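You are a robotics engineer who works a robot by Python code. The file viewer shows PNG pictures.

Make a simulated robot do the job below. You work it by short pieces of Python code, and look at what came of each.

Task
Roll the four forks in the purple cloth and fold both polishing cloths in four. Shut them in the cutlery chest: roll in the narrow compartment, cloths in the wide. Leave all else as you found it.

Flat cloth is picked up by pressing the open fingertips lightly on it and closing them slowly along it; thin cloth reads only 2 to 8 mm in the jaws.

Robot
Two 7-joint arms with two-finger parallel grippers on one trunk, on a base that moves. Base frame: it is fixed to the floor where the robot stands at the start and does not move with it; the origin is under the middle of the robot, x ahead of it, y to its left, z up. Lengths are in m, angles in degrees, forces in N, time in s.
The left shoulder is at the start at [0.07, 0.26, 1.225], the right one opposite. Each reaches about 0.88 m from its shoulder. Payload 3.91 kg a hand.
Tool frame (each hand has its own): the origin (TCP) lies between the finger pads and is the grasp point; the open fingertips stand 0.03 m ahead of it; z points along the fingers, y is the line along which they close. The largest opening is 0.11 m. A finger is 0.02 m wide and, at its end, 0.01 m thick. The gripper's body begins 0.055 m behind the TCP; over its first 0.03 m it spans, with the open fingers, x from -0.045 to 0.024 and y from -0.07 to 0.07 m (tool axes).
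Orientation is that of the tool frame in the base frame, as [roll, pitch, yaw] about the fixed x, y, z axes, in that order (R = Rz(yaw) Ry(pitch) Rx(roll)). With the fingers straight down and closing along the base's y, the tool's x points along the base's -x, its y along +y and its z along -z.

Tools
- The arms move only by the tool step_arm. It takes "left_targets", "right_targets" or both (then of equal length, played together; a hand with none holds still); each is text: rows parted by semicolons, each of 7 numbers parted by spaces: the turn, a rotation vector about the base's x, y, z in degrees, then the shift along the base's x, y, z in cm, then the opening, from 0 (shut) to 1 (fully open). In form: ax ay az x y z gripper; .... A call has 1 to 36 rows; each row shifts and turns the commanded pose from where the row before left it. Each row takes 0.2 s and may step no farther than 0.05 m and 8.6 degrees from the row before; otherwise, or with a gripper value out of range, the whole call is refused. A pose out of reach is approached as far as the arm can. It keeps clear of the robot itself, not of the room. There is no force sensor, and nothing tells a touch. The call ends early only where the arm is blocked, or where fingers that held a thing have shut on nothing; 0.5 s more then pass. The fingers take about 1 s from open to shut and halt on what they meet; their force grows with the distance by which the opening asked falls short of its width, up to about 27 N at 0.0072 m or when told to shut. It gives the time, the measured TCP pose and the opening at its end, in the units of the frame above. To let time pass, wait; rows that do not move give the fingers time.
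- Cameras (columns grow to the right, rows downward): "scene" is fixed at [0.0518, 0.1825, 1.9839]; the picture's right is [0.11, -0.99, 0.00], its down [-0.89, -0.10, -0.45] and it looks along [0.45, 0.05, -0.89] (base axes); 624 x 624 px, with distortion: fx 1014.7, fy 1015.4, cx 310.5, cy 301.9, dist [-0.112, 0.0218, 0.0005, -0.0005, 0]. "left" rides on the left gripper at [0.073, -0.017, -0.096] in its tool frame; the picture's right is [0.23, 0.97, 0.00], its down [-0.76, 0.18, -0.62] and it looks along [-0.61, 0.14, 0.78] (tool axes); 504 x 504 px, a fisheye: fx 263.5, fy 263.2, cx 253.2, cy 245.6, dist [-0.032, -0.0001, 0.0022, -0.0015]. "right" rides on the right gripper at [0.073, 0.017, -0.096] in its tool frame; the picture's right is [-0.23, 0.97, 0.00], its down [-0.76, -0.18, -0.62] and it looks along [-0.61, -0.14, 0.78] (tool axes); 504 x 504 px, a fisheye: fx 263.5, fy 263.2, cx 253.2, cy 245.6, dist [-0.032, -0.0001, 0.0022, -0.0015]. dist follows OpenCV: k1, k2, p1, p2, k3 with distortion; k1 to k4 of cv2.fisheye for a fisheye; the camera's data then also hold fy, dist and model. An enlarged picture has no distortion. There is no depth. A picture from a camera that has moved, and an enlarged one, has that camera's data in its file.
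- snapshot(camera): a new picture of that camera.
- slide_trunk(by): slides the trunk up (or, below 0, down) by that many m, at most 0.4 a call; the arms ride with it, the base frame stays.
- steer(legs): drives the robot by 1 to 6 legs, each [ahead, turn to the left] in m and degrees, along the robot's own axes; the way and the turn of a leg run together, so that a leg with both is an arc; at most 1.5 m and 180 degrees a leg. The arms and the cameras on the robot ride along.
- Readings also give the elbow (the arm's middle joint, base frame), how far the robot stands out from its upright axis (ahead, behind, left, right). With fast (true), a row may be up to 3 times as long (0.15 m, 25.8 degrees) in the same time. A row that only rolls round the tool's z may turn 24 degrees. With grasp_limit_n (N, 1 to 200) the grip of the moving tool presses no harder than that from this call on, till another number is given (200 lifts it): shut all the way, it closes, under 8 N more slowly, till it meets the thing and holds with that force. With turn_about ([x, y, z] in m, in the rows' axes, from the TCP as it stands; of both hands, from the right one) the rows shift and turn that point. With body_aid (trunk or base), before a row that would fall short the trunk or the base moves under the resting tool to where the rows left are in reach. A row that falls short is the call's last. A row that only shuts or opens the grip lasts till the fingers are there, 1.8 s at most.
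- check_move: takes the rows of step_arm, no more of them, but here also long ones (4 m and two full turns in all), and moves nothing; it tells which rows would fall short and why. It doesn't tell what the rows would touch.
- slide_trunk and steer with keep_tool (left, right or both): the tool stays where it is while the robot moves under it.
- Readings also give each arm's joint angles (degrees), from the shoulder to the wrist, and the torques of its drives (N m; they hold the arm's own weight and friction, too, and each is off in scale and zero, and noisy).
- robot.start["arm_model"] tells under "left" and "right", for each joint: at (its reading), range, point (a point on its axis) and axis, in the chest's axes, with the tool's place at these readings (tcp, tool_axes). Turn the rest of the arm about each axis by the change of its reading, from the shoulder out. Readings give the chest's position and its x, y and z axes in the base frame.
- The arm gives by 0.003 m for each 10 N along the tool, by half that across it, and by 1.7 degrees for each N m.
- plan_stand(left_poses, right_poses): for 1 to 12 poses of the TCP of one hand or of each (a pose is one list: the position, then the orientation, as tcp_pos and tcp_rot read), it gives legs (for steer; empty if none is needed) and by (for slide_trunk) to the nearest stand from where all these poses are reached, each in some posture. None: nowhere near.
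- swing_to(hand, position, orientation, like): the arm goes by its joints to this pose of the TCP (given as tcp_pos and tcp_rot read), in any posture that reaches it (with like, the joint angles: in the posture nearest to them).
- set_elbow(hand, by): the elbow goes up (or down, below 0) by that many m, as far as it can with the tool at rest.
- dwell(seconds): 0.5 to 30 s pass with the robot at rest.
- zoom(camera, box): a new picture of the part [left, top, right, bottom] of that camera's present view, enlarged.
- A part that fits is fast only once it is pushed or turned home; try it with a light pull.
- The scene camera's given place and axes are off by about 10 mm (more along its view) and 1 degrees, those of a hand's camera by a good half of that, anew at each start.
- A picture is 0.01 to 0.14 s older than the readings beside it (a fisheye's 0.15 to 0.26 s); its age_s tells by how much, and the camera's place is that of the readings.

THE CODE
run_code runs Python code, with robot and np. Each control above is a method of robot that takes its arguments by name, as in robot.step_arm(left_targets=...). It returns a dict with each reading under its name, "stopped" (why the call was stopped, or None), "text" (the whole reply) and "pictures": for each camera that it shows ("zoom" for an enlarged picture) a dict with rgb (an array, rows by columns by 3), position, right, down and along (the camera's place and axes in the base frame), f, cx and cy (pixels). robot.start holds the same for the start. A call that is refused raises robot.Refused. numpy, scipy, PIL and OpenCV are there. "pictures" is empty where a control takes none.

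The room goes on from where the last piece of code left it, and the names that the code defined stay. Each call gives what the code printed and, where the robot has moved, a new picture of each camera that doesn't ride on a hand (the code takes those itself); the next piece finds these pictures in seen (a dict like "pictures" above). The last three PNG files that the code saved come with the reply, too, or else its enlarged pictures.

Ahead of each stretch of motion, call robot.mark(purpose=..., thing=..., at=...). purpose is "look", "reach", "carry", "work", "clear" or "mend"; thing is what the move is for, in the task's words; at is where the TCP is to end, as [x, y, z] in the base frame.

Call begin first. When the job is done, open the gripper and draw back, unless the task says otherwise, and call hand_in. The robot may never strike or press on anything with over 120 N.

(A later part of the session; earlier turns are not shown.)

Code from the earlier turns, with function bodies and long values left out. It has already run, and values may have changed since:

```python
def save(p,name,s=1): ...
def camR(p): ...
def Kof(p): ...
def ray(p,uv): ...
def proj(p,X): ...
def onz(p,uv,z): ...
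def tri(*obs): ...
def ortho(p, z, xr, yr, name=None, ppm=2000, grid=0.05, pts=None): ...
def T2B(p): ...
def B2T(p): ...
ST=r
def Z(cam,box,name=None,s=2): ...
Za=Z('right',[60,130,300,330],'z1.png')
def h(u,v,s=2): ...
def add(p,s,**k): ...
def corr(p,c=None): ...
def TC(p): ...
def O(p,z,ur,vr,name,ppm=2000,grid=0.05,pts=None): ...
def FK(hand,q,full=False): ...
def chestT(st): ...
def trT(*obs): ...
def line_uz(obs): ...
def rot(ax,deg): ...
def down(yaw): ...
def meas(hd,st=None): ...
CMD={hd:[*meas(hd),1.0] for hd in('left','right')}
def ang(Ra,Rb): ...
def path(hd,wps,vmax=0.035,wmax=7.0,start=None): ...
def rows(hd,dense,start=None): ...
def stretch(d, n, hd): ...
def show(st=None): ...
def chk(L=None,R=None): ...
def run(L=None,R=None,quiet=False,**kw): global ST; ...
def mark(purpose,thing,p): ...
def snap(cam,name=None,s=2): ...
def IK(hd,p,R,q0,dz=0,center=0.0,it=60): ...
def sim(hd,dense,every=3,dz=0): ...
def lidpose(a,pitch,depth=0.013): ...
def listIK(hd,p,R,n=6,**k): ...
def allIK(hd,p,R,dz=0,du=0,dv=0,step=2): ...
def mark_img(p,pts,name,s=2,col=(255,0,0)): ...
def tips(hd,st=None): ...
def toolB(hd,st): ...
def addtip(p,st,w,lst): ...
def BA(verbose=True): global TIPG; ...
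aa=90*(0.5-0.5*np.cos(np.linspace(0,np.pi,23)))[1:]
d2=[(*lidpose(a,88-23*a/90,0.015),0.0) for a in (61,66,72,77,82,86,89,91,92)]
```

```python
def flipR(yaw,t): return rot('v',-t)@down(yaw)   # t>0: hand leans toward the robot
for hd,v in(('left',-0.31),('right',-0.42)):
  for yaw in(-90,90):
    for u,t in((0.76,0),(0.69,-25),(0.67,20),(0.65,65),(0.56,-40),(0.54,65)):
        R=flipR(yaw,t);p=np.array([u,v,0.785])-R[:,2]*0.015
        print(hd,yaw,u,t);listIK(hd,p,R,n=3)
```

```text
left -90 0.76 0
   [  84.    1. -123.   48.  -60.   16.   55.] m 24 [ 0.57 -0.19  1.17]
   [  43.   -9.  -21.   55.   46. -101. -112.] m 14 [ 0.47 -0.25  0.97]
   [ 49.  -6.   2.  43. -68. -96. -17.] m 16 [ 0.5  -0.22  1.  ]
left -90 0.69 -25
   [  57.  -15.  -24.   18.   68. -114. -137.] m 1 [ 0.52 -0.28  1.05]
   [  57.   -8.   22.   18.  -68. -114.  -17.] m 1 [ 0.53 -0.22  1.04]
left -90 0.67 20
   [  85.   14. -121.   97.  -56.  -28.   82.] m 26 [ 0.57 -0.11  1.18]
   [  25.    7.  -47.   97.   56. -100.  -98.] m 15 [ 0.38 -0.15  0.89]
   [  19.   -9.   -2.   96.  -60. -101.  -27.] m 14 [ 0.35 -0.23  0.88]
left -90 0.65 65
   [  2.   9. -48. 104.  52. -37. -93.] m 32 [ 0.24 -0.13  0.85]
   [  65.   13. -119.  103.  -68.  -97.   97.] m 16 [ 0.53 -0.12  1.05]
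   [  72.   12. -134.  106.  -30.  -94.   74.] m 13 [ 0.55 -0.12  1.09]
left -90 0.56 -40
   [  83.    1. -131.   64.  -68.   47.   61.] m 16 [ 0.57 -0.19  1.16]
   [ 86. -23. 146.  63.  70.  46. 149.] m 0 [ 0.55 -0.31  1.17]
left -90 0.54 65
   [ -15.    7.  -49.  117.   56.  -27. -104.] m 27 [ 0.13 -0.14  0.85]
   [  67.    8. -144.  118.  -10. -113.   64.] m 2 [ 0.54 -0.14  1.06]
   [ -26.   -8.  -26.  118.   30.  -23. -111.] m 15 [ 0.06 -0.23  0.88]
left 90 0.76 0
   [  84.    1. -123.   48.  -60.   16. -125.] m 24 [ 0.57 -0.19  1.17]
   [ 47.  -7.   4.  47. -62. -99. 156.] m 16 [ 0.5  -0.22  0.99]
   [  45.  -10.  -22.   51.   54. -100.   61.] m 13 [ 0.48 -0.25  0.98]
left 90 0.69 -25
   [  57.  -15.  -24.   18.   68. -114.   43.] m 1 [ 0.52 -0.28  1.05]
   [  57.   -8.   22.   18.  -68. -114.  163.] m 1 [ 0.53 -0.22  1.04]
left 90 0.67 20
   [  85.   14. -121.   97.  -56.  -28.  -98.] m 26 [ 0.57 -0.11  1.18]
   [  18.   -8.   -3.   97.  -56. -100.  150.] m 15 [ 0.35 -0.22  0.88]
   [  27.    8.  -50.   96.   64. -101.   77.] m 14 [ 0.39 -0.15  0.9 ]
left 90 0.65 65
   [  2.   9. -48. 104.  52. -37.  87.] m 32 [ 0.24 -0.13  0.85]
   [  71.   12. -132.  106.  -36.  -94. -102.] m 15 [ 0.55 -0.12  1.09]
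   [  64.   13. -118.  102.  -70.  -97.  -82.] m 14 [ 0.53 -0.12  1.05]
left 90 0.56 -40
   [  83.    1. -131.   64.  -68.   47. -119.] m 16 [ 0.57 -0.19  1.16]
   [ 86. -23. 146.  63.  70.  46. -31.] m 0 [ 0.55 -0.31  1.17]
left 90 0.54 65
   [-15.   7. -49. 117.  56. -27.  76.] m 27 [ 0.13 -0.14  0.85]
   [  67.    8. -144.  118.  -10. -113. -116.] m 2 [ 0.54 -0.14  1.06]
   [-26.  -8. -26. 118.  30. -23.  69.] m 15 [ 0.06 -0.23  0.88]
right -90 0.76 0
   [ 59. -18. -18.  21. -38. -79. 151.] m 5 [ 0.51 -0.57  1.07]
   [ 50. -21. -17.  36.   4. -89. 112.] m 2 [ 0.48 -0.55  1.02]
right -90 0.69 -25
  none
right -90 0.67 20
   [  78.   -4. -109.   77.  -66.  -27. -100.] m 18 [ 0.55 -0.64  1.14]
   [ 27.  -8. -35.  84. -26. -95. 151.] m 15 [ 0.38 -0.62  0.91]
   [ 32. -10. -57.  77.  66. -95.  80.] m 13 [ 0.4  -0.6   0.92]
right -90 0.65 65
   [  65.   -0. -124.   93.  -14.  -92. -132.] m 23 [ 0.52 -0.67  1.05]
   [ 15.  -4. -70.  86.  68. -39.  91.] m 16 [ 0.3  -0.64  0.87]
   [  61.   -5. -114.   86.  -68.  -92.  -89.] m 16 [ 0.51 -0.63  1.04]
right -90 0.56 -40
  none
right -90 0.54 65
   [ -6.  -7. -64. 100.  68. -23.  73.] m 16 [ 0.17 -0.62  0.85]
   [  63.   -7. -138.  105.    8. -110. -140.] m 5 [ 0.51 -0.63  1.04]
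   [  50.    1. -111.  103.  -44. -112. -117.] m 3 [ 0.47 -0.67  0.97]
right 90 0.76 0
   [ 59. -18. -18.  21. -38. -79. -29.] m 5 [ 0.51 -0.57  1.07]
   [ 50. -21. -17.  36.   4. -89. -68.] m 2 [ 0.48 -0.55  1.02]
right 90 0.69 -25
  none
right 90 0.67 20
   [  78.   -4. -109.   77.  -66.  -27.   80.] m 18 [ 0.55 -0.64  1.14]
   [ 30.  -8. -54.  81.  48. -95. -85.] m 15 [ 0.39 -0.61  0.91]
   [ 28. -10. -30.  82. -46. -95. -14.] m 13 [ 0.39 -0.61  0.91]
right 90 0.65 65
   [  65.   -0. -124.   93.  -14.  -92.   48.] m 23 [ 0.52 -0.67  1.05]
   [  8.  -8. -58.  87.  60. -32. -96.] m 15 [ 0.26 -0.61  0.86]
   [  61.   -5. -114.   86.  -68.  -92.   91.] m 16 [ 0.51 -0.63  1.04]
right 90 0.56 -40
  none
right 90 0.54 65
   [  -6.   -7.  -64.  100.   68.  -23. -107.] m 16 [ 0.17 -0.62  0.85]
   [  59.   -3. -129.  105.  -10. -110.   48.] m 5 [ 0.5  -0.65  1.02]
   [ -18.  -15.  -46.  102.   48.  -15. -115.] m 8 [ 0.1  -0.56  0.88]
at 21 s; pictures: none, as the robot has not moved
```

```python
def best(hd,p,R,**k):
    A=allIK(hd,p,R,**k)
    if len(A): A=A[np.abs(A[:,2])>70]
    if len(A)==0: return '  --'
    return '%4.0f'%A[:,7].max()
for du,dv,dz in((0,0,0),(0,0,-0.1),(0,0,-0.18),(0.05,0,-0.1),(0,-0.15,-0.1)):
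    print('du,dv,dz',du,dv,dz)
    for hd,v,yaw in(('left',-0.30,-90),('left',-0.365,-90),('right',-0.43,90)):
        for u in(0.54,0.62,0.70):
            s=''
            for t in(-75,-60,-40,-20,0,20,40,60,75):
                R=flipR(yaw,t);p=np.array([u,v,0.785])-R[:,2]*0.015;s+=best(hd,p,R,du=du,dv=dv,dz=dz)
            print(hd,v,u,s)
    for hd,v in(('left',-0.30),('left',-0.45),('right',-0.30),('right',-0.45),('right',-0.65)):
        s=''
        for t in(-75,-60,-40,-20,0,20,40,60,75):
            R=rot('u',t)@down(0);p=np.array([0.63,v,0.785])-R[:,2]*0.015
            s+=max(best(hd,p,R,du=du,dv=dv,dz=dz),best(hd,p,R@rot('z',180),du=du,dv=dv,dz=dz),key=lambda x:-1 if '--' in x else float(x))
        print('B',hd,v,s)
```

```text
du,dv,dz 0 0 0
left -0.3 0.54   --  --  18  24  24  18  19   7  10
left -0.3 0.62   --  --  --  22  25  24  30  20  14
left -0.3 0.7   --  --  --  10  25  28  32  28  22
left -0.365 0.54   --  --  18  24  24  18  17   6  10
left -0.365 0.62   --  --  --  22  25  23  26  19  12
left -0.365 0.7   --  --  --  --  24  27  30  27  20
right -0.43 0.54   --  --   5  17  18  13  16   8  12
right -0.43 0.62   --  --  --   8  18  18  25  21  16
right -0.43 0.7   --  --  --  --  11  20  30  29  20
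B left -0.3   62  57  48  36  26  15   2  --  --
B left -0.45   49  49  44  32  17  --  --  --  --
B right -0.3   --  --  --  --  --  14  26  32  32
B right -0.45   --  --  --   2  20  35  47  51  51
B right -0.65   --  --   4  15  26  36  46  53  58
du,dv,dz 0 0 -0.1
left -0.3 0.54    0  --  20  24  22  10   5   1   0
left -0.3 0.62   --  --   6  21  24  22  14  16   2
left -0.3 0.7   --  --  --  14  24  25  22  29  17
left -0.365 0.54    2  --  21  26  26  17   2  --   2
left -0.365 0.62   --  --   0  22  25  22  12  12   2
left -0.365 0.7   --  --  --  12  24  24  20  25  17
right -0.43 0.54    1  --  11  19  19  12   1  --   6
right -0.43 0.62   --  --  --  13  19  17  11  12   5
right -0.43 0.7   --  --  --  --  14  19  19  25  19
B left -0.3   52  46  40  34  24  16   3  --  --
B left -0.45   53  48  45  33  18   0  --  --  --
B right -0.3   --  --  --  --  --  16  29  36  38
B right -0.45   --  --  --   4  21  34  45  48  54
B right -0.65   --  --   6  14  23  32  42  52  59
du,dv,dz 0 0 -0.18
left -0.3 0.54    1  --  20  25  18   5  --  --  --
left -0.3 0.62   --  --   6  21  24  20  10   7   2
left -0.3 0.7   --  --  --  13  22  24  20  21  17
left -0.365 0.54    6   2  22  27  24  11   1  --  --
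left -0.365 0.62   --   2   3  22  26  24  14   5  --
left -0.365 0.7   --  --  --  12  23  24  20  18  14
right -0.43 0.54    6   5  14  20  20  14  --  --   0
right -0.43 0.62   --  --  --  14  19  18   8   5   0
right -0.43 0.7   --  --  --  --  15  19  16  18  15
B left -0.3   42  38  34  32  24  16   4  --  --
B left -0.45   43  40  40  34  18   1  --  --  --
B right -0.3   --  --  --  --  --  16  29  38  41
B right -0.45   --  --  --   5  22  34  39  41  44
B right -0.65   --  --   6  14  22  30  39  45  50
du,dv,dz 0.05 0 -0.1
left -0.3 0.54   --  14  23  26  13   2  --  --   4
left -0.3 0.62   --  --  16  24  24  16   9   6   0
left -0.3 0.7   --  --  --  20  24  24  16  21   8
left -0.365 0.54    2  15  25  28  19   9  --  --   6
left -0.365 0.62   --  --  17  24  26  21   5   3   0
left -0.365 0.7   --  --  --  20  24  24  16  17   8
right -0.43 0.54    2   7  17  20  17   7  --  --  12
right -0.43 0.62   --   1   7  17  19  14   5   4   6
right -0.43 0.7   --  --  --   8  18  18  14  17  10
B left -0.3   42  35  29  27  24  16   4  --  --
B left -0.45   42  38  35  34  18   2  --  --  --
B right -0.3   --  --  --  --   1  17  30  39  41
B right -0.45   --  --  --   6  22  34  35  38  44
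B right -0.65   --  --   7  15  23  29  34  42  50
du,dv,dz 0 -0.15 -0.1
left -0.3 0.54   --  --  13  19  17   4  --   1   6
left -0.3 0.62   --  --   4  17  22  20  12  11  12
left -0.3 0.7   --  --  --  13  22  26  27  24  28
left -0.365 0.54   --  --  16  22  18   5   0   2   2
left -0.365 0.62   --  --   6  19  23  21  12  12   6
left -0.365 0.7   --  --  --  14  23  26  27  25  18
right -0.43 0.54   --  --  --  --  --  --   4   3  --
right -0.43 0.62   --  --  --  --  --   2  10  11   6
right -0.43 0.7   --  --  --  --  --  --   7  11   6
B left -0.3   58  51  40  31  22  14   5  --  --
B left -0.45   52  46  40  34  24  16   3  --  --
B right -0.3   --  --  --  --  --  --   3  13  16
B right -0.45   --  --  --  --  --  16  29  36  38
B right -0.65   --  --  --  10  25  34  43  48  54
at 21 s; pictures: none, as the robot has not moved
```

```python
ZT=0.7566
pL,RL,_=CMD['left']
dl=path('left',[(pL-RL[:,2]*0.035,RL,0.24,4),(pL+[-0.11,-0.02,0.02],RL,0.3),([0.60,-0.13,1.0],down(-90),0.5)])
pre=np.array([0.503,-0.584,ZT+0.03+0.06])
dr=path('right',[(pre,down(-90),0.27,len(dl))])
chk(dl,dr)
mark('reach','fork',pre)
run(dl,dr)
Ra=snap('right','R0.png');La=snap('left','L0.png')
```

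```text
every row is in reach
left [ 0.5991 -0.1294  1.0004] err mm [-0.9  0.6  0.4] ang 0.1 w 0.0548 q [-59.9, 139.7, 51.0, 118.4, -63.4, 11.4, 74.3]
right [ 0.5026 -0.5839  0.8467] err mm [-0.4  0.1  0.1] ang 0.2 w 0.0293 q [90.3, 18.4, -118.8, 123.0, -65.0, -14.7, -80.3]
t 24.6 chest z 1.2265 stopped None
at 25 s; pictures: scene, R0.png, L0.png
```

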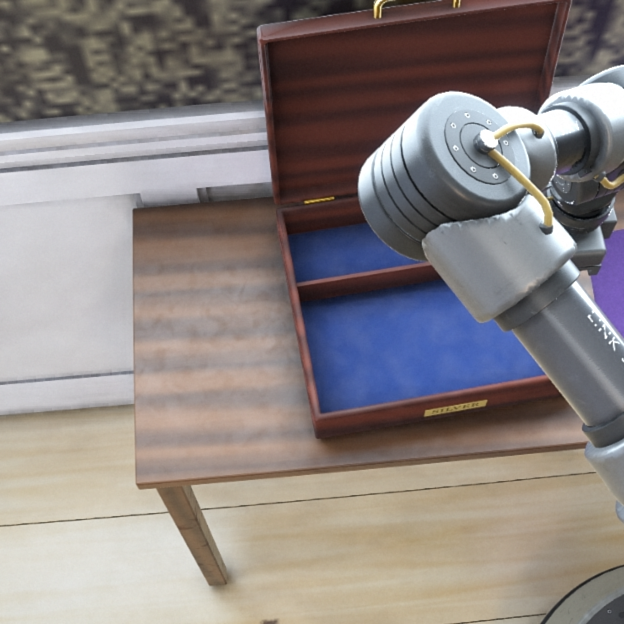

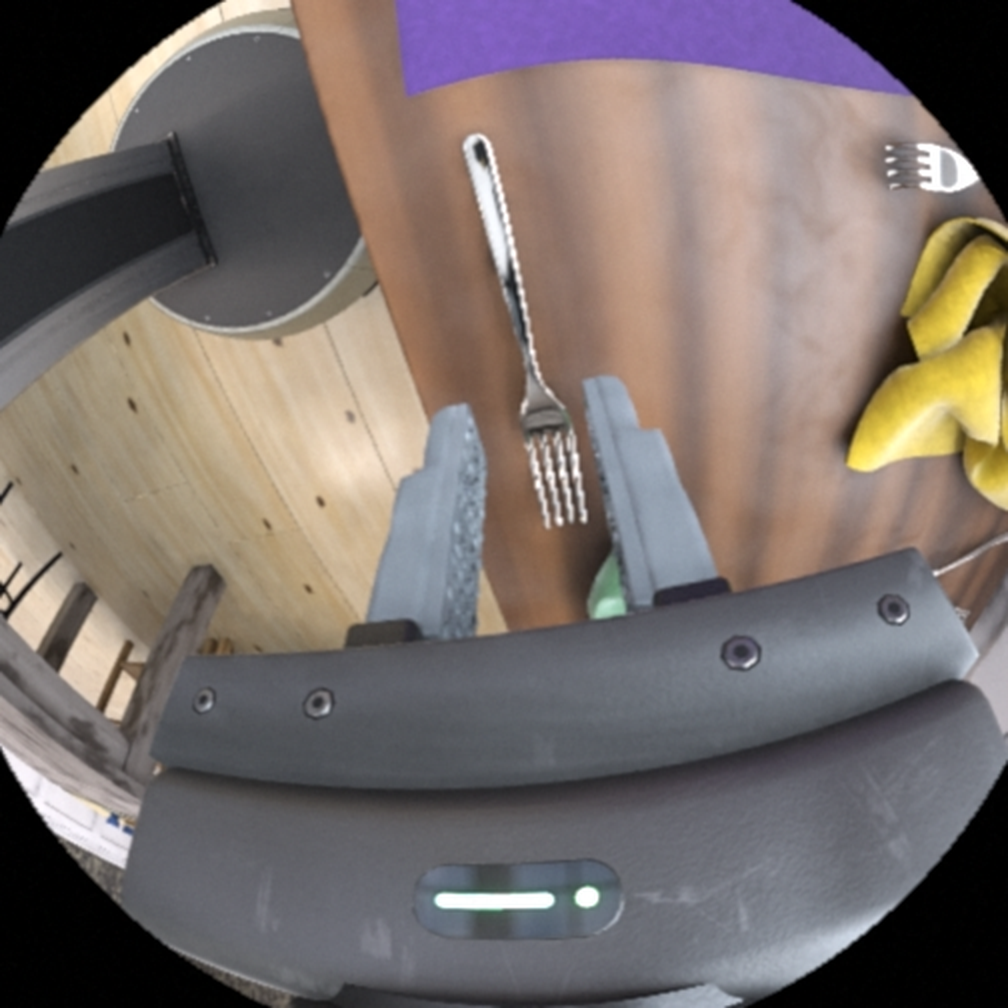

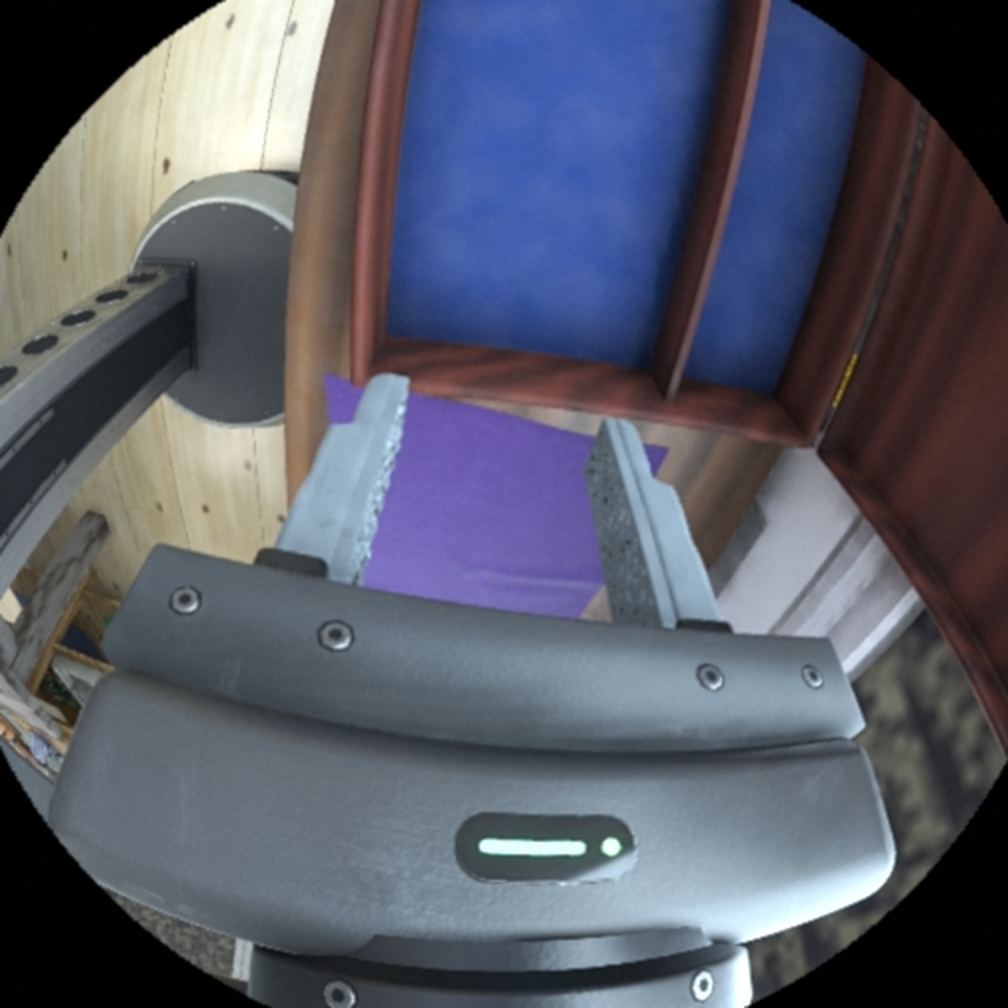

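```python
Zm=Z('right',[180,30,320,280],'z1.png')
add(Ra,2,pNR=(407,97),f3=(476,135))
add(La,2,pNL=(325,372),pFL=(669,448))
addtip(Ra,ST,0.0293,[(1,-1,(468,404)),(1,1,(584,380))])
P,ZT,ZC=BA()
for n in('pNR','pFR','pNL','pFL','f1','f2','f3'): print(n,P[n].round(4))
O(Zm,ZT+0.006,(0.45,0.56),(-0.70,-0.47),'o1.png',ppm=4000,grid=0.02)
O(Za,ZT+0.006,(0.45,0.56),(-0.70,-0.47),'o2.png',ppm=4000,grid=0.02)
```

```text
left tNL [-4.3  0.1  1.7]
tip left -1 1 [-0.2  0.8 -0.6]
tip left -1 1 [-0.3  0.6  0.3]
tip right 1 1 [-0.9  0.3 -0.2]
tip right 1 1 [-1.1 -0.4  0. ]
left [ 0.8 -1.2 -4. ] [ 0.22 -0.01  0.57]
right [-5.7 -0.9  2.6] [ 0.24 -0.45 -0.09]
scene [ -9.3   8.4 -12.8] [-0.23 -0.72  0.39]
zt 0.7572 +- 0.0022 zc 0.8488 tip [0.0095 0.0006 0.03  ]
pNR [ 0.4857 -0.4851  0.7583]
pFR [ 0.7575 -0.4916  0.7583]
pNL [ 0.4892 -0.2346  0.7581]
pFL [ 0.7615 -0.2439  0.7582]
f1 [ 0.8005 -0.5206  0.7598]
f2 [ 0.8352 -0.7706  0.7611]
f3 [ 0.5036 -0.5054  0.759 ]
at 25 s; pictures: z1.png, o1.png, o2.png
```

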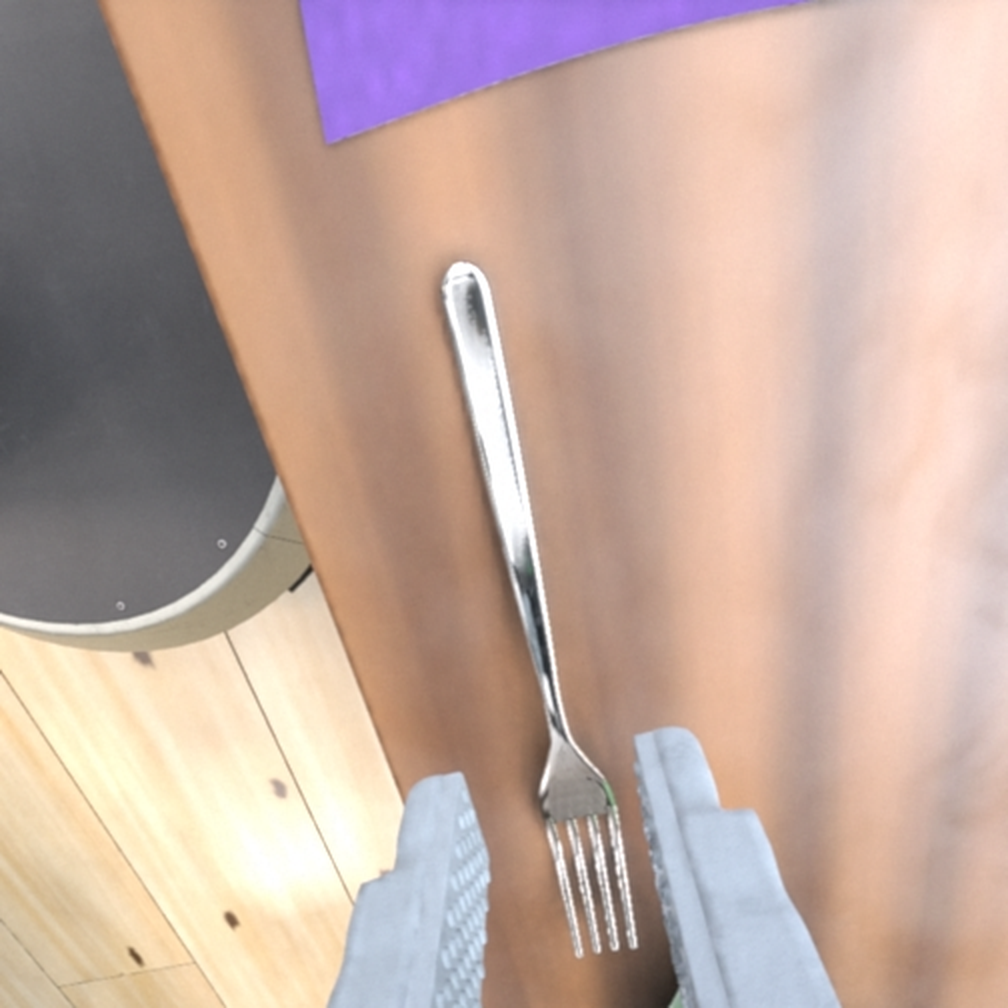

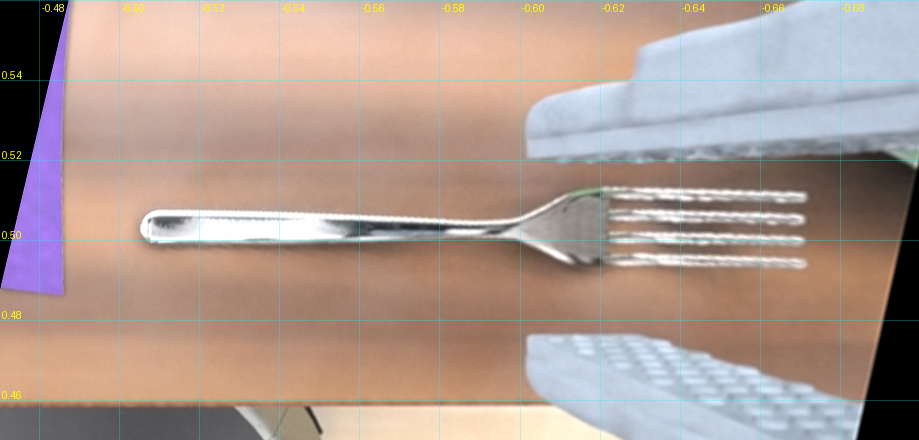

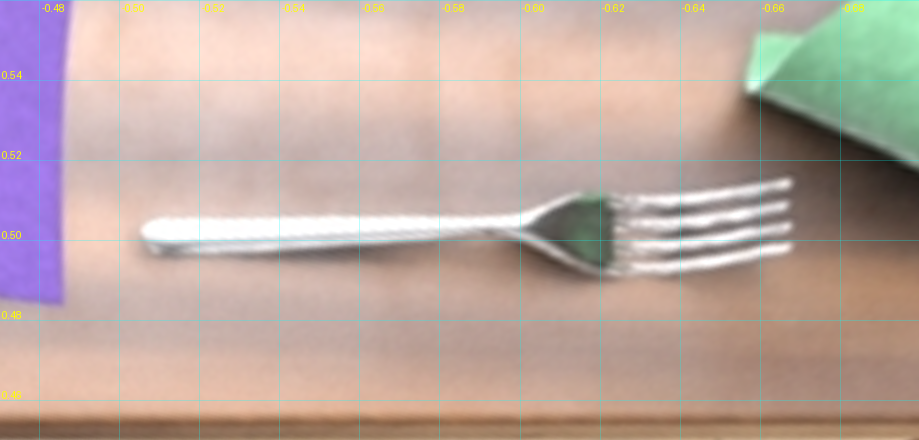

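```python
g=np.array([0.503,-0.583,ZT+0.0325]);Rg=down(-90)
d1=path('right',[(g+[0,0,0.015],Rg,0.2,2),(g,Rg,0.2,2)])
Rp=flipR(-90,10);pl=np.array([0.691,-0.367,ZT+0.0045])-Rp[:,2]*0.03
d2=path('right',[(g+[0.005,0.005,0.045],Rg,0),(pl+[-0.02,-0.025,0.05],Rp,0),(pl+[0,0,0.01],Rp,0,2),(pl,Rp,0,2)],start=(g,Rg,0))
chk(R=d1+d2)
mark('reach','fork',g)
run(R=d1,quiet=True)
run(R=[(g,Rg,0)],grasp_limit_n=20)
Rb=snap('right','R0.png')
```

```text
every row is in reach
left [ 0.5995 -0.1292  1.0002] err mm [-0.5  0.8  0.2] ang 0.1 w 0.0548 q [-59.9, 139.7, 51.0, 118.4, -63.4, 11.4, 74.2]
right [ 0.5028 -0.5832  0.7902] err mm [-0.2 -0.2  0.5] ang 0.2 w 0.005 q [83.0, 17.7, -121.0, 115.8, -62.1, -19.8, -86.6]
t 27.3 chest z 1.2264 stopped None
at 27 s; pictures: scene, R0.png
```

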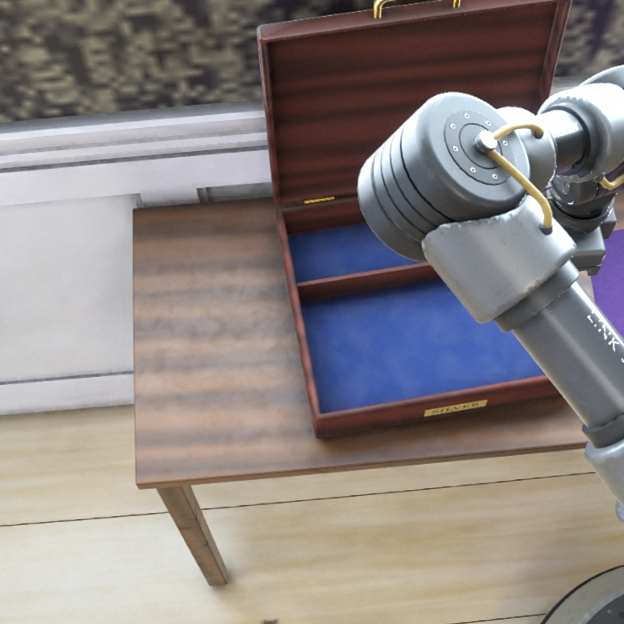

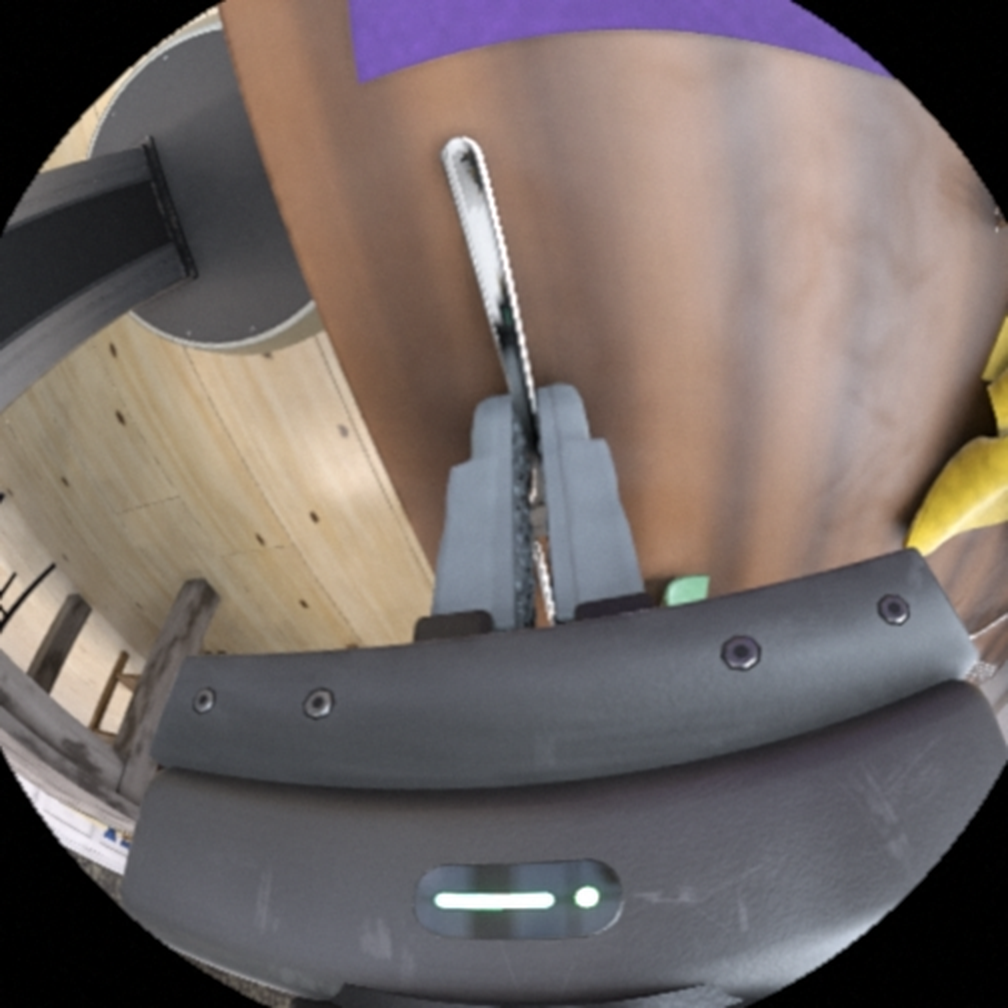

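```python
add(Rb,2,pNR=(359,83))
mark('carry','fork',pl)
run(R=d2,quiet=True)
print(ST['right_width'])
run(R=[(pl,Rp,0.15)],quiet=True)
pre=np.array([0.723,-0.522,ZT+0.03+0.065])
d3=path('right',[(pl-Rp[:,2]*0.035,Rp,0.15,2),(pre,down(0),0.2)])
chk(R=d3)
mark('reach','fork',pre)
run(R=d3)
Ra=snap('right','R0.png');La=snap('left','L0.png')
```

```text
0.005
right hand would fall short: row 14, 15 (row 14: joint 3, 7 at its end (1 is at the shoulder); short by 0.006 m and 5.0 degrees; another posture of the arm reaches the last pose; with body_aid the robot looks for a place from which the rows are in reach)
left [ 0.5997 -0.1292  1.0002] err mm [-0.3  0.8  0.2] ang 0.1 w 0.0548 q [-60.2, 139.3, 52.0, 118.4, -64.4, 11.5, 74.2]
right [ 0.7186 -0.5134  0.8528] err mm [-4.4  8.6  0.6] ang 12.1 w 0.022 q [101.4, -6.3, -147.0, 73.5, -33.7, 23.8, -172.1]
t 34.2 chest z 1.2244 stopped None
at 34 s; pictures: scene, R0.png, L0.png
```

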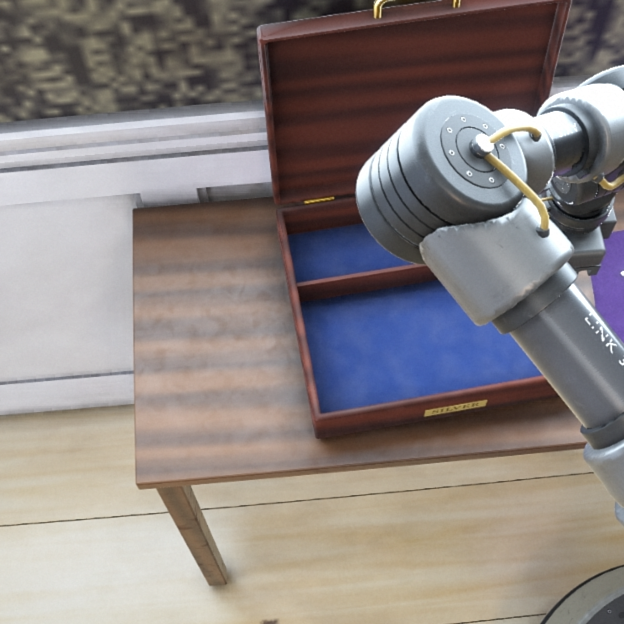

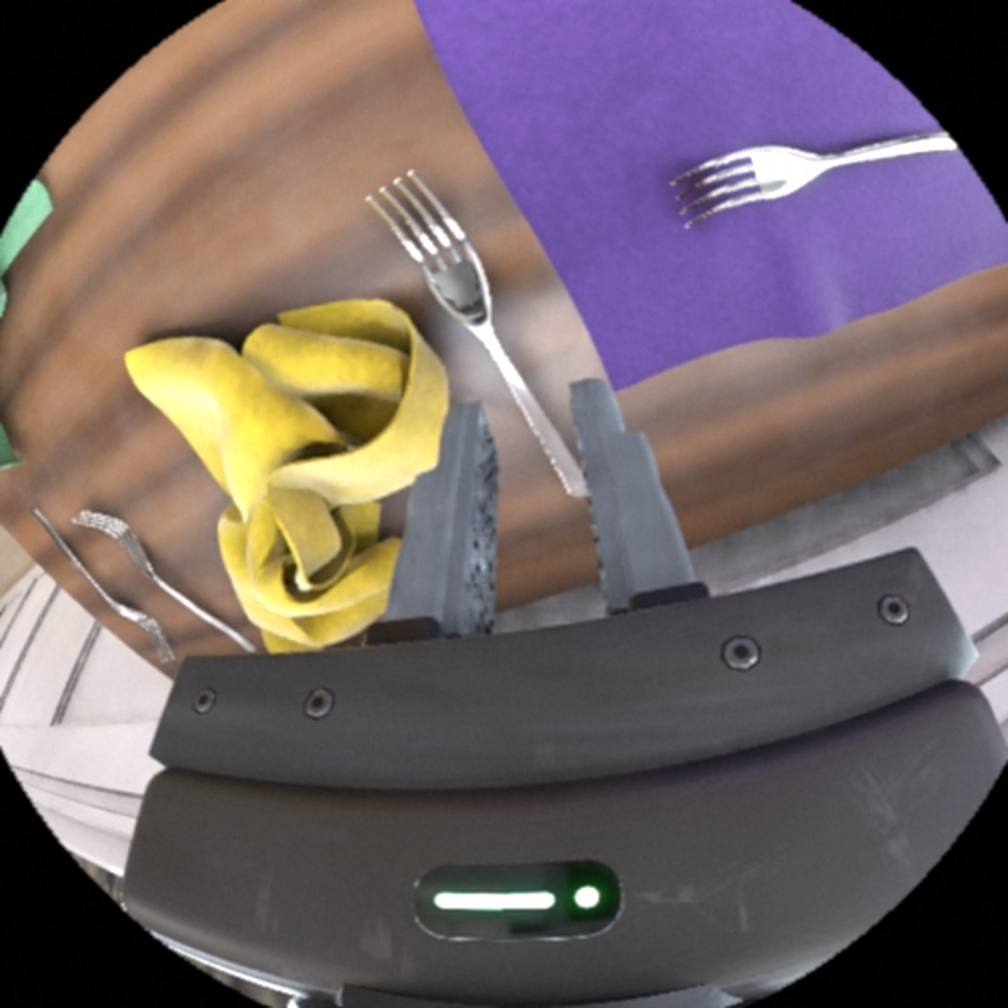

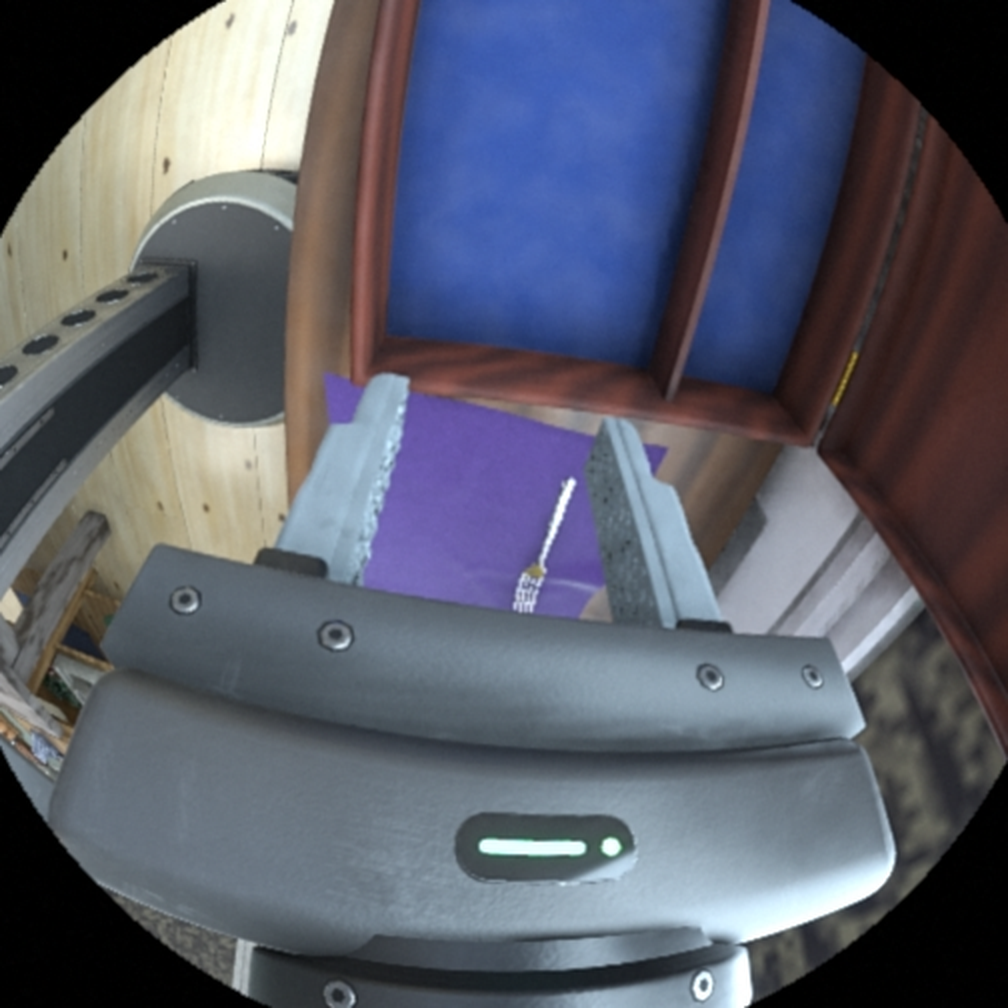

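```python
print(ST['text'])
O(Ra,ZT+0.008,(0.6,0.88),(-0.92,-0.28),'o1.png',ppm=2000,grid=0.02)
for nm,pp in(('f1',[0.723,-0.523]),('f2',[0.758,-0.775]),('f4',[0.73,-0.835])):
    for yaw in(0,180):
        print(nm,yaw);listIK('right',np.r_[pp,ZT+0.033],down(yaw),n=4)
for yaw in(-90,90):
    print('place',yaw);listIK('right',pl,flipR(yaw,15),n=4)
```

```text
clock: 34.2
left_tcp_pos: [0.6134, -0.0071, 1.0002]
left_tcp_rot: [-180.0, 0.0, 101.4]
left_width: 0.0548
left_joint angles: [-60.2, 139.3, 52.0, 118.4, -64.4, 11.5, 74.2]
left_joint torques: [19.9, 3.93, 6.85, -1.76, -0.18, -0.19, 0.17]
left_elbow: [0.459, 0.148, 1.359]
right_tcp_pos: [0.8065, -0.3598, 0.8528]
right_tcp_rot: [179.0, 1.2, 179.5]
right_width: 0.022
right_joint angles: [101.4, -6.3, -147.0, 73.5, -33.7, 23.8, -172.1]
right_joint torques: [22.68, 1.51, 3.53, -3.91, -0.41, -0.21, -0.07]
right_elbow: [0.678, -0.513, 1.273]
right hand out of reach, approached as far as the arm can: row 14 (row 14: joint 3, 7 at its end (1 is at the shoulder); short by 0.006 m and 5.0 degrees)
right joints allow a turn about the tool's z of: [360.0, 0.0]
trunk travel left (down, up): [-0.735, 0.205]
robot x, y, heading: [0.2088, -0.3928, 10.0]
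stands out: [0.64, 0.28, 0.57, 0.32]
chest position: [0.2076, -0.392, 1.2244]
chest axes: [[0.9845, 0.1755, -0.0003], [-0.1755, 0.9845, -0.0001], [0.0003, 0.0002, 1.0]]
f1 0
   [  82.   -1. -119.   54.  -62.   10.  148.] m 22 [ 0.56 -0.66  1.16]
   [  40.  -11.  -30.   58.   54. -103.  -25.] m 12 [ 0.45 -0.6   0.96]
   [  44.  -12.    3.   49.  -72. -101.   76.] m 11 [ 0.47 -0.62  0.98]
   [  35.  -11.  -12.   67.   -8. -103.   23.] m 12 [ 0.43 -0.61  0.94]
f1 180
   [  82.   -1. -119.   54.  -62.   10.  -32.] m 22 [ 0.56 -0.66  1.16]
   [  39.  -11.  -29.   60.   48. -104.  160.] m 11 [ 0.44 -0.61  0.96]
   [  35.  -11.  -14.   67.   -4. -103. -160.] m 12 [ 0.43 -0.61  0.94]
   [  44.  -12.    3.   49.  -72. -101. -104.] m 11 [ 0.47 -0.62  0.98]
f2 0
   [  83.   21. -123.   48.  -58.   17.  123.] m 24 [ 0.54 -0.81  1.16]
   [  85.   -6.  130.   50.   54.   20. -144.] m 17 [ 0.56 -0.68  1.17]
   [ 45.   7.  16.  51. -52. -99.  34.] m 16 [ 0.47 -0.75  0.98]
   [ 50.   1.  -2.  41.  68. -93. -68.] m 16 [ 0.5 -0.7  1. ]
f2 180
   [  83.   21. -123.   48.  -58.   17.  -57.] m 24 [ 0.54 -0.81  1.16]
   [ 85.  -6. 130.  50.  54.  20.  36.] m 17 [ 0.56 -0.68  1.17]
   [  45.    7.   16.   51.  -52.  -99. -146.] m 16 [ 0.47 -0.75  0.98]
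   [ 45.   3.  -6.  50.  54. -98. 127.] m 17 [ 0.48 -0.71  0.98]
f4 0
   [  83.   30. -121.   55.  -58.   14.  119.] m 26 [ 0.52 -0.86  1.17]
   [  87.   -1.  131.   57.   52.   18. -155.] m 16 [ 0.56 -0.71  1.18]
   [  45.   11.   25.   49.  -70. -101.   42.] m 14 [ 0.46 -0.78  0.98]
   [  45.    8.   -6.   49.   70. -101.  -73.] m 14 [ 0.47 -0.75  0.98]
f4 180
   [  83.   30. -121.   55.  -58.   14.  -61.] m 26 [ 0.52 -0.86  1.17]
   [ 87.  -1. 131.  57.  52.  18.  25.] m 16 [ 0.56 -0.71  1.18]
   [  45.   11.   25.   49.  -70. -101. -138.] m 14 [ 0.46 -0.78  0.98]
   [  45.    8.   -6.   49.   70. -101.  107.] m 14 [ 0.47 -0.75  0.98]
place -90
   [  69.  -13.  -91.   52.  -72.  -31. -122.] m 10 [ 0.53 -0.58  1.09]
   [ 36. -15. -34.  65. -38. -90. 163.] m 8 [ 0.42 -0.58  0.95]
   [  46.  -15.  -39.   54.  -68.  -81. -163.] m 8 [ 0.47 -0.58  0.99]
   [ 33. -18. -45.  66.  30. -91. 106.] m 5 [ 0.4  -0.56  0.94]
place 90
   [ 69. -13. -91.  52. -72. -31.  58.] m 10 [ 0.53 -0.58  1.09]
   [ 32. -16. -42.  68.  14. -92. -60.] m 7 [ 0.4  -0.57  0.94]
   [ 39. -15. -33.  61. -50. -89.  -5.] m 8 [ 0.44 -0.58  0.96]
   [ 51. -14. -48.  51. -74. -71.  29.] m 9 [ 0.49 -0.58  1.01]
at 34 s; pictures: o1.png
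```

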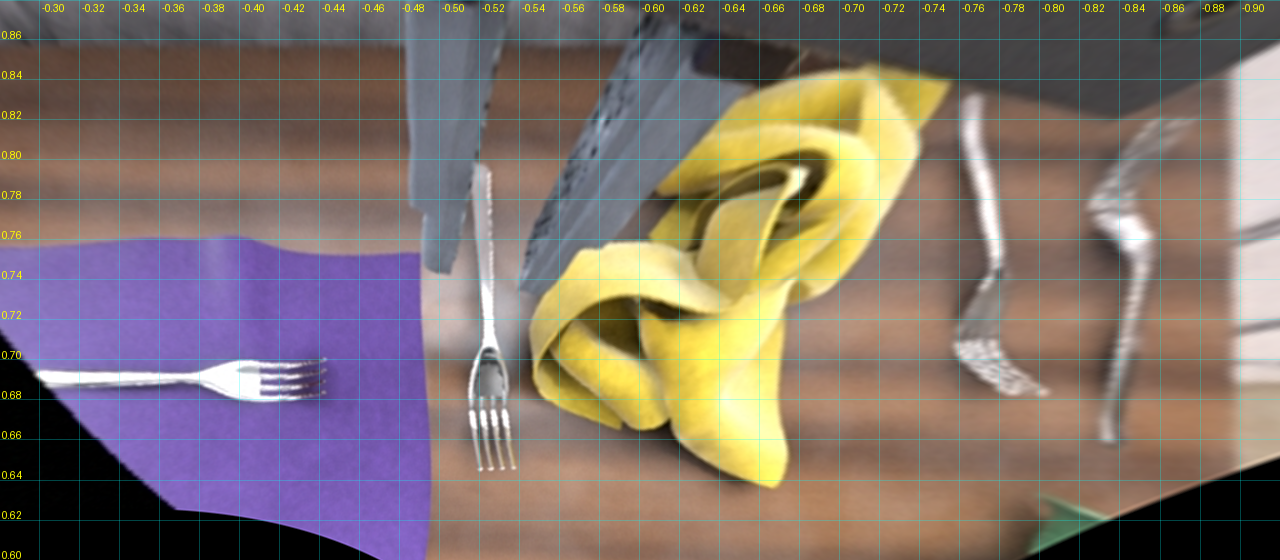

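```python
def chk(L=None,R=None,pr=True):
    n=max(len(L or []),len(R or []));step=int(np.ceil(n/36));a={}
    for hd,d in(('left',L),('right',R)):
        if d:
            d=stretch(d,n,hd);d=d[::-1][::step][::-1];a[hd+'_targets']=rows(hd,d)
    t=robot.check_move(**a)['text']
    ok=t.strip().startswith('every row is in reach')
    if pr or not ok: print(t)
    return ok
_run=run
def run(L=None,R=None,quiet=False,**kw):
    if not chk(L,R,False): raise RuntimeError('not in reach; nothing moved')
    st=_run(L,R,quiet,**kw)
    if 'out of reach' in st['text']:
        print(st['text'])
        for hd in('left','right'): CMD[hd]=[*meas(hd),CMD[hd][2]]
        raise RuntimeError('fell short')
    return st
CMD['right']=[*meas('right'),0.2]
p0,R0_,_=CMD['right']
pre=np.array([0.723,-0.5245,ZT+0.03+0.055])
d=path('right',[(p0,down(-25),0.2),((p0+pre)/2,down(-100),0.2),(pre,down(-183),0.19)],wmax=8.3)
mark('reach','fork',pre)
run(R=d)
Ra=snap('right','R0.png')
O(Ra,ZT+0.008,(0.6,0.88),(-0.92,-0.28),'o1.png',ppm=2000,grid=0.02)
```

```text
left [ 0.5997 -0.1293  1.0002] err mm [-0.3  0.7  0.2] ang 0.1 w 0.0548 q [-60.2, 139.3, 52.0, 118.4, -64.3, 11.4, 74.1]
right [ 0.7232 -0.5247  0.8417] err mm [ 0.2 -0.2 -0.5] ang 0.3 w 0.022 q [84.5, 2.7, -107.6, 58.9, -71.8, 4.3, -30.4]
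t 39.0 chest z 1.2249 stopped None
at 39 s; pictures: scene, R0.png, o1.png
```

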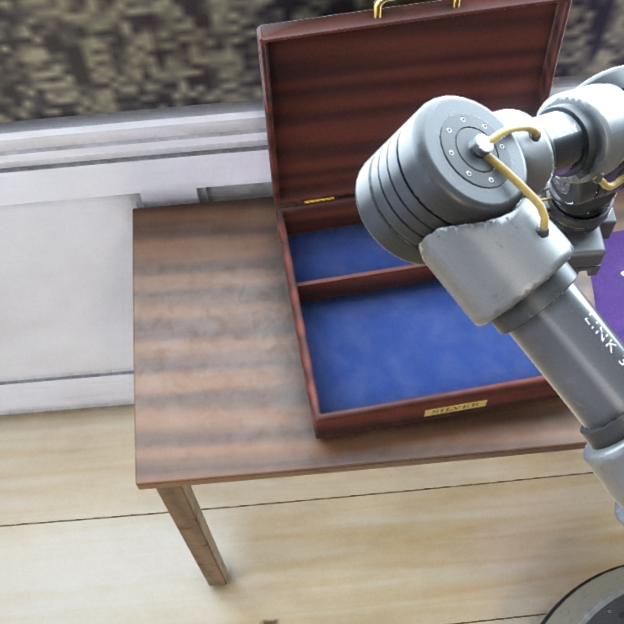

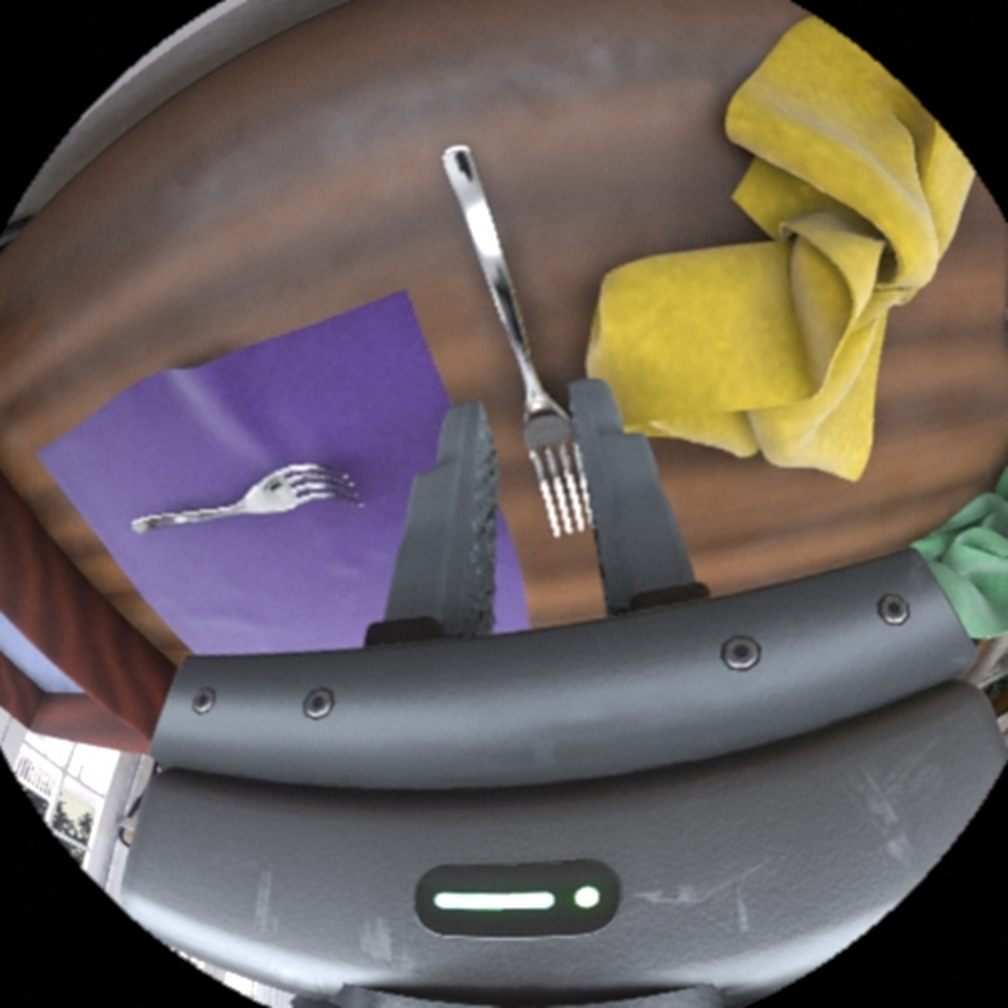

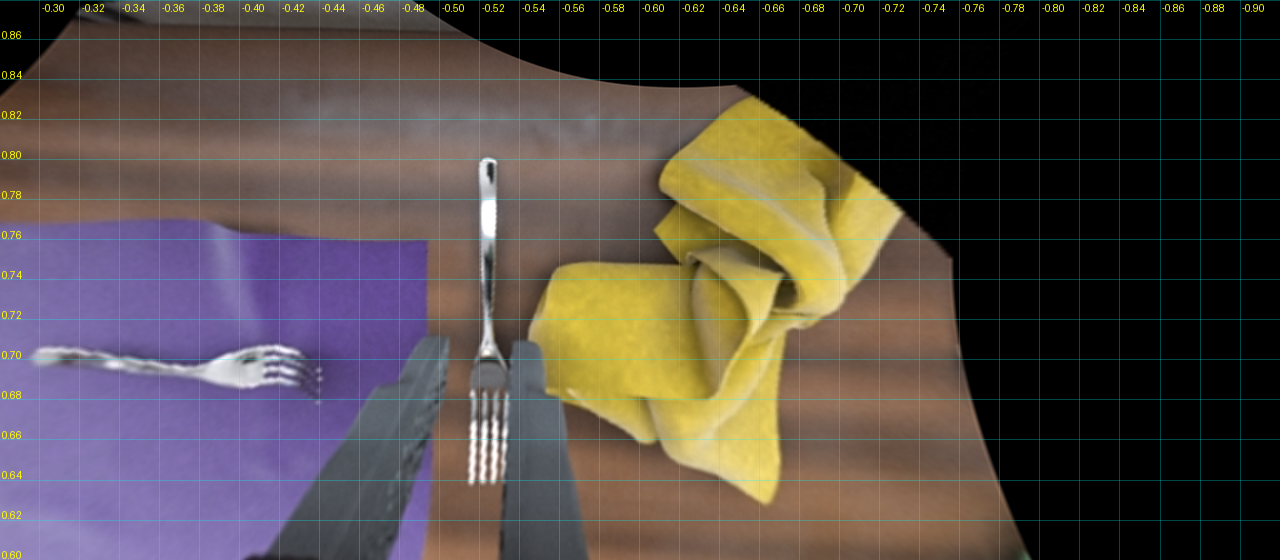

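```python
add(Ra,2,pFR=(406,290),f1=(456,146))
P,ZT_,ZC=BA()
def pick(g,yaw,op=0.16):
    Rg=down(yaw)
    mark('reach','fork',g)
    run(R=path('right',[(g+[0,0,0.015],Rg,op,2),(g,Rg,op,2)]),quiet=True)
    run(R=[(g,Rg,0)],quiet=True,grasp_limit_n=20)
    print('width',ST['right_width'])
    assert 0.003<ST['right_width']<0.009
g=np.array([0.7225,-0.524,ZT+0.0325])
pick(g,-181)
Rp=flipR(90,18);pl=np.array([0.678,-0.368,ZT+0.009])-Rp[:,2]*0.03
d2=path('right',[(g+[0,0.003,0.055],down(-183),0),(pl+[-0.005,-0.03,0.05],flipR(100,16),0),(pl+[0,0,0.012],Rp,0,2),(pl,Rp,0,2)],wmax=8)
mark('carry','fork',pl)
run(R=d2)
Ra=snap('right','R0.png')
```

```text
left tNL [-4.   0.   1.6]
tip left -1 1 [-0.2  0.8 -0.6]
tip left -1 1 [-0.3  0.7  0.3]
tip right 1 1 [-0.9  0.4 -0.2]
tip right 1 1 [-1.1 -0.3  0. ]
left [ 0.8 -1.2 -3.8] [ 0.24 -0.01  0.57]
right [-5.5 -0.8  2.8] [ 0.28 -0.52 -0.09]
scene [ -9.1   8.1 -12.6] [-0.24 -0.72  0.39]
zt 0.7568 +- 0.0021 zc 0.8484 tip [0.0095 0.0006 0.03  ]
width 0.005
left [ 0.5995 -0.129   1.0002] err mm [-0.5  1.   0.2] ang 0.1 w 0.0548 q [-60.3, 139.3, 52.0, 118.3, -64.3, 11.4, 74.1]
right [ 0.6689 -0.3676  0.7947] err mm [ 0.2  0.4 -0. ] ang 0.3 w 0.005 q [76.5, -13.1, -108.3, 63.4, -66.4, -22.5, 75.4]
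t 45.2 chest z 1.2255 stopped None
at 45 s; pictures: scene, R0.png
```

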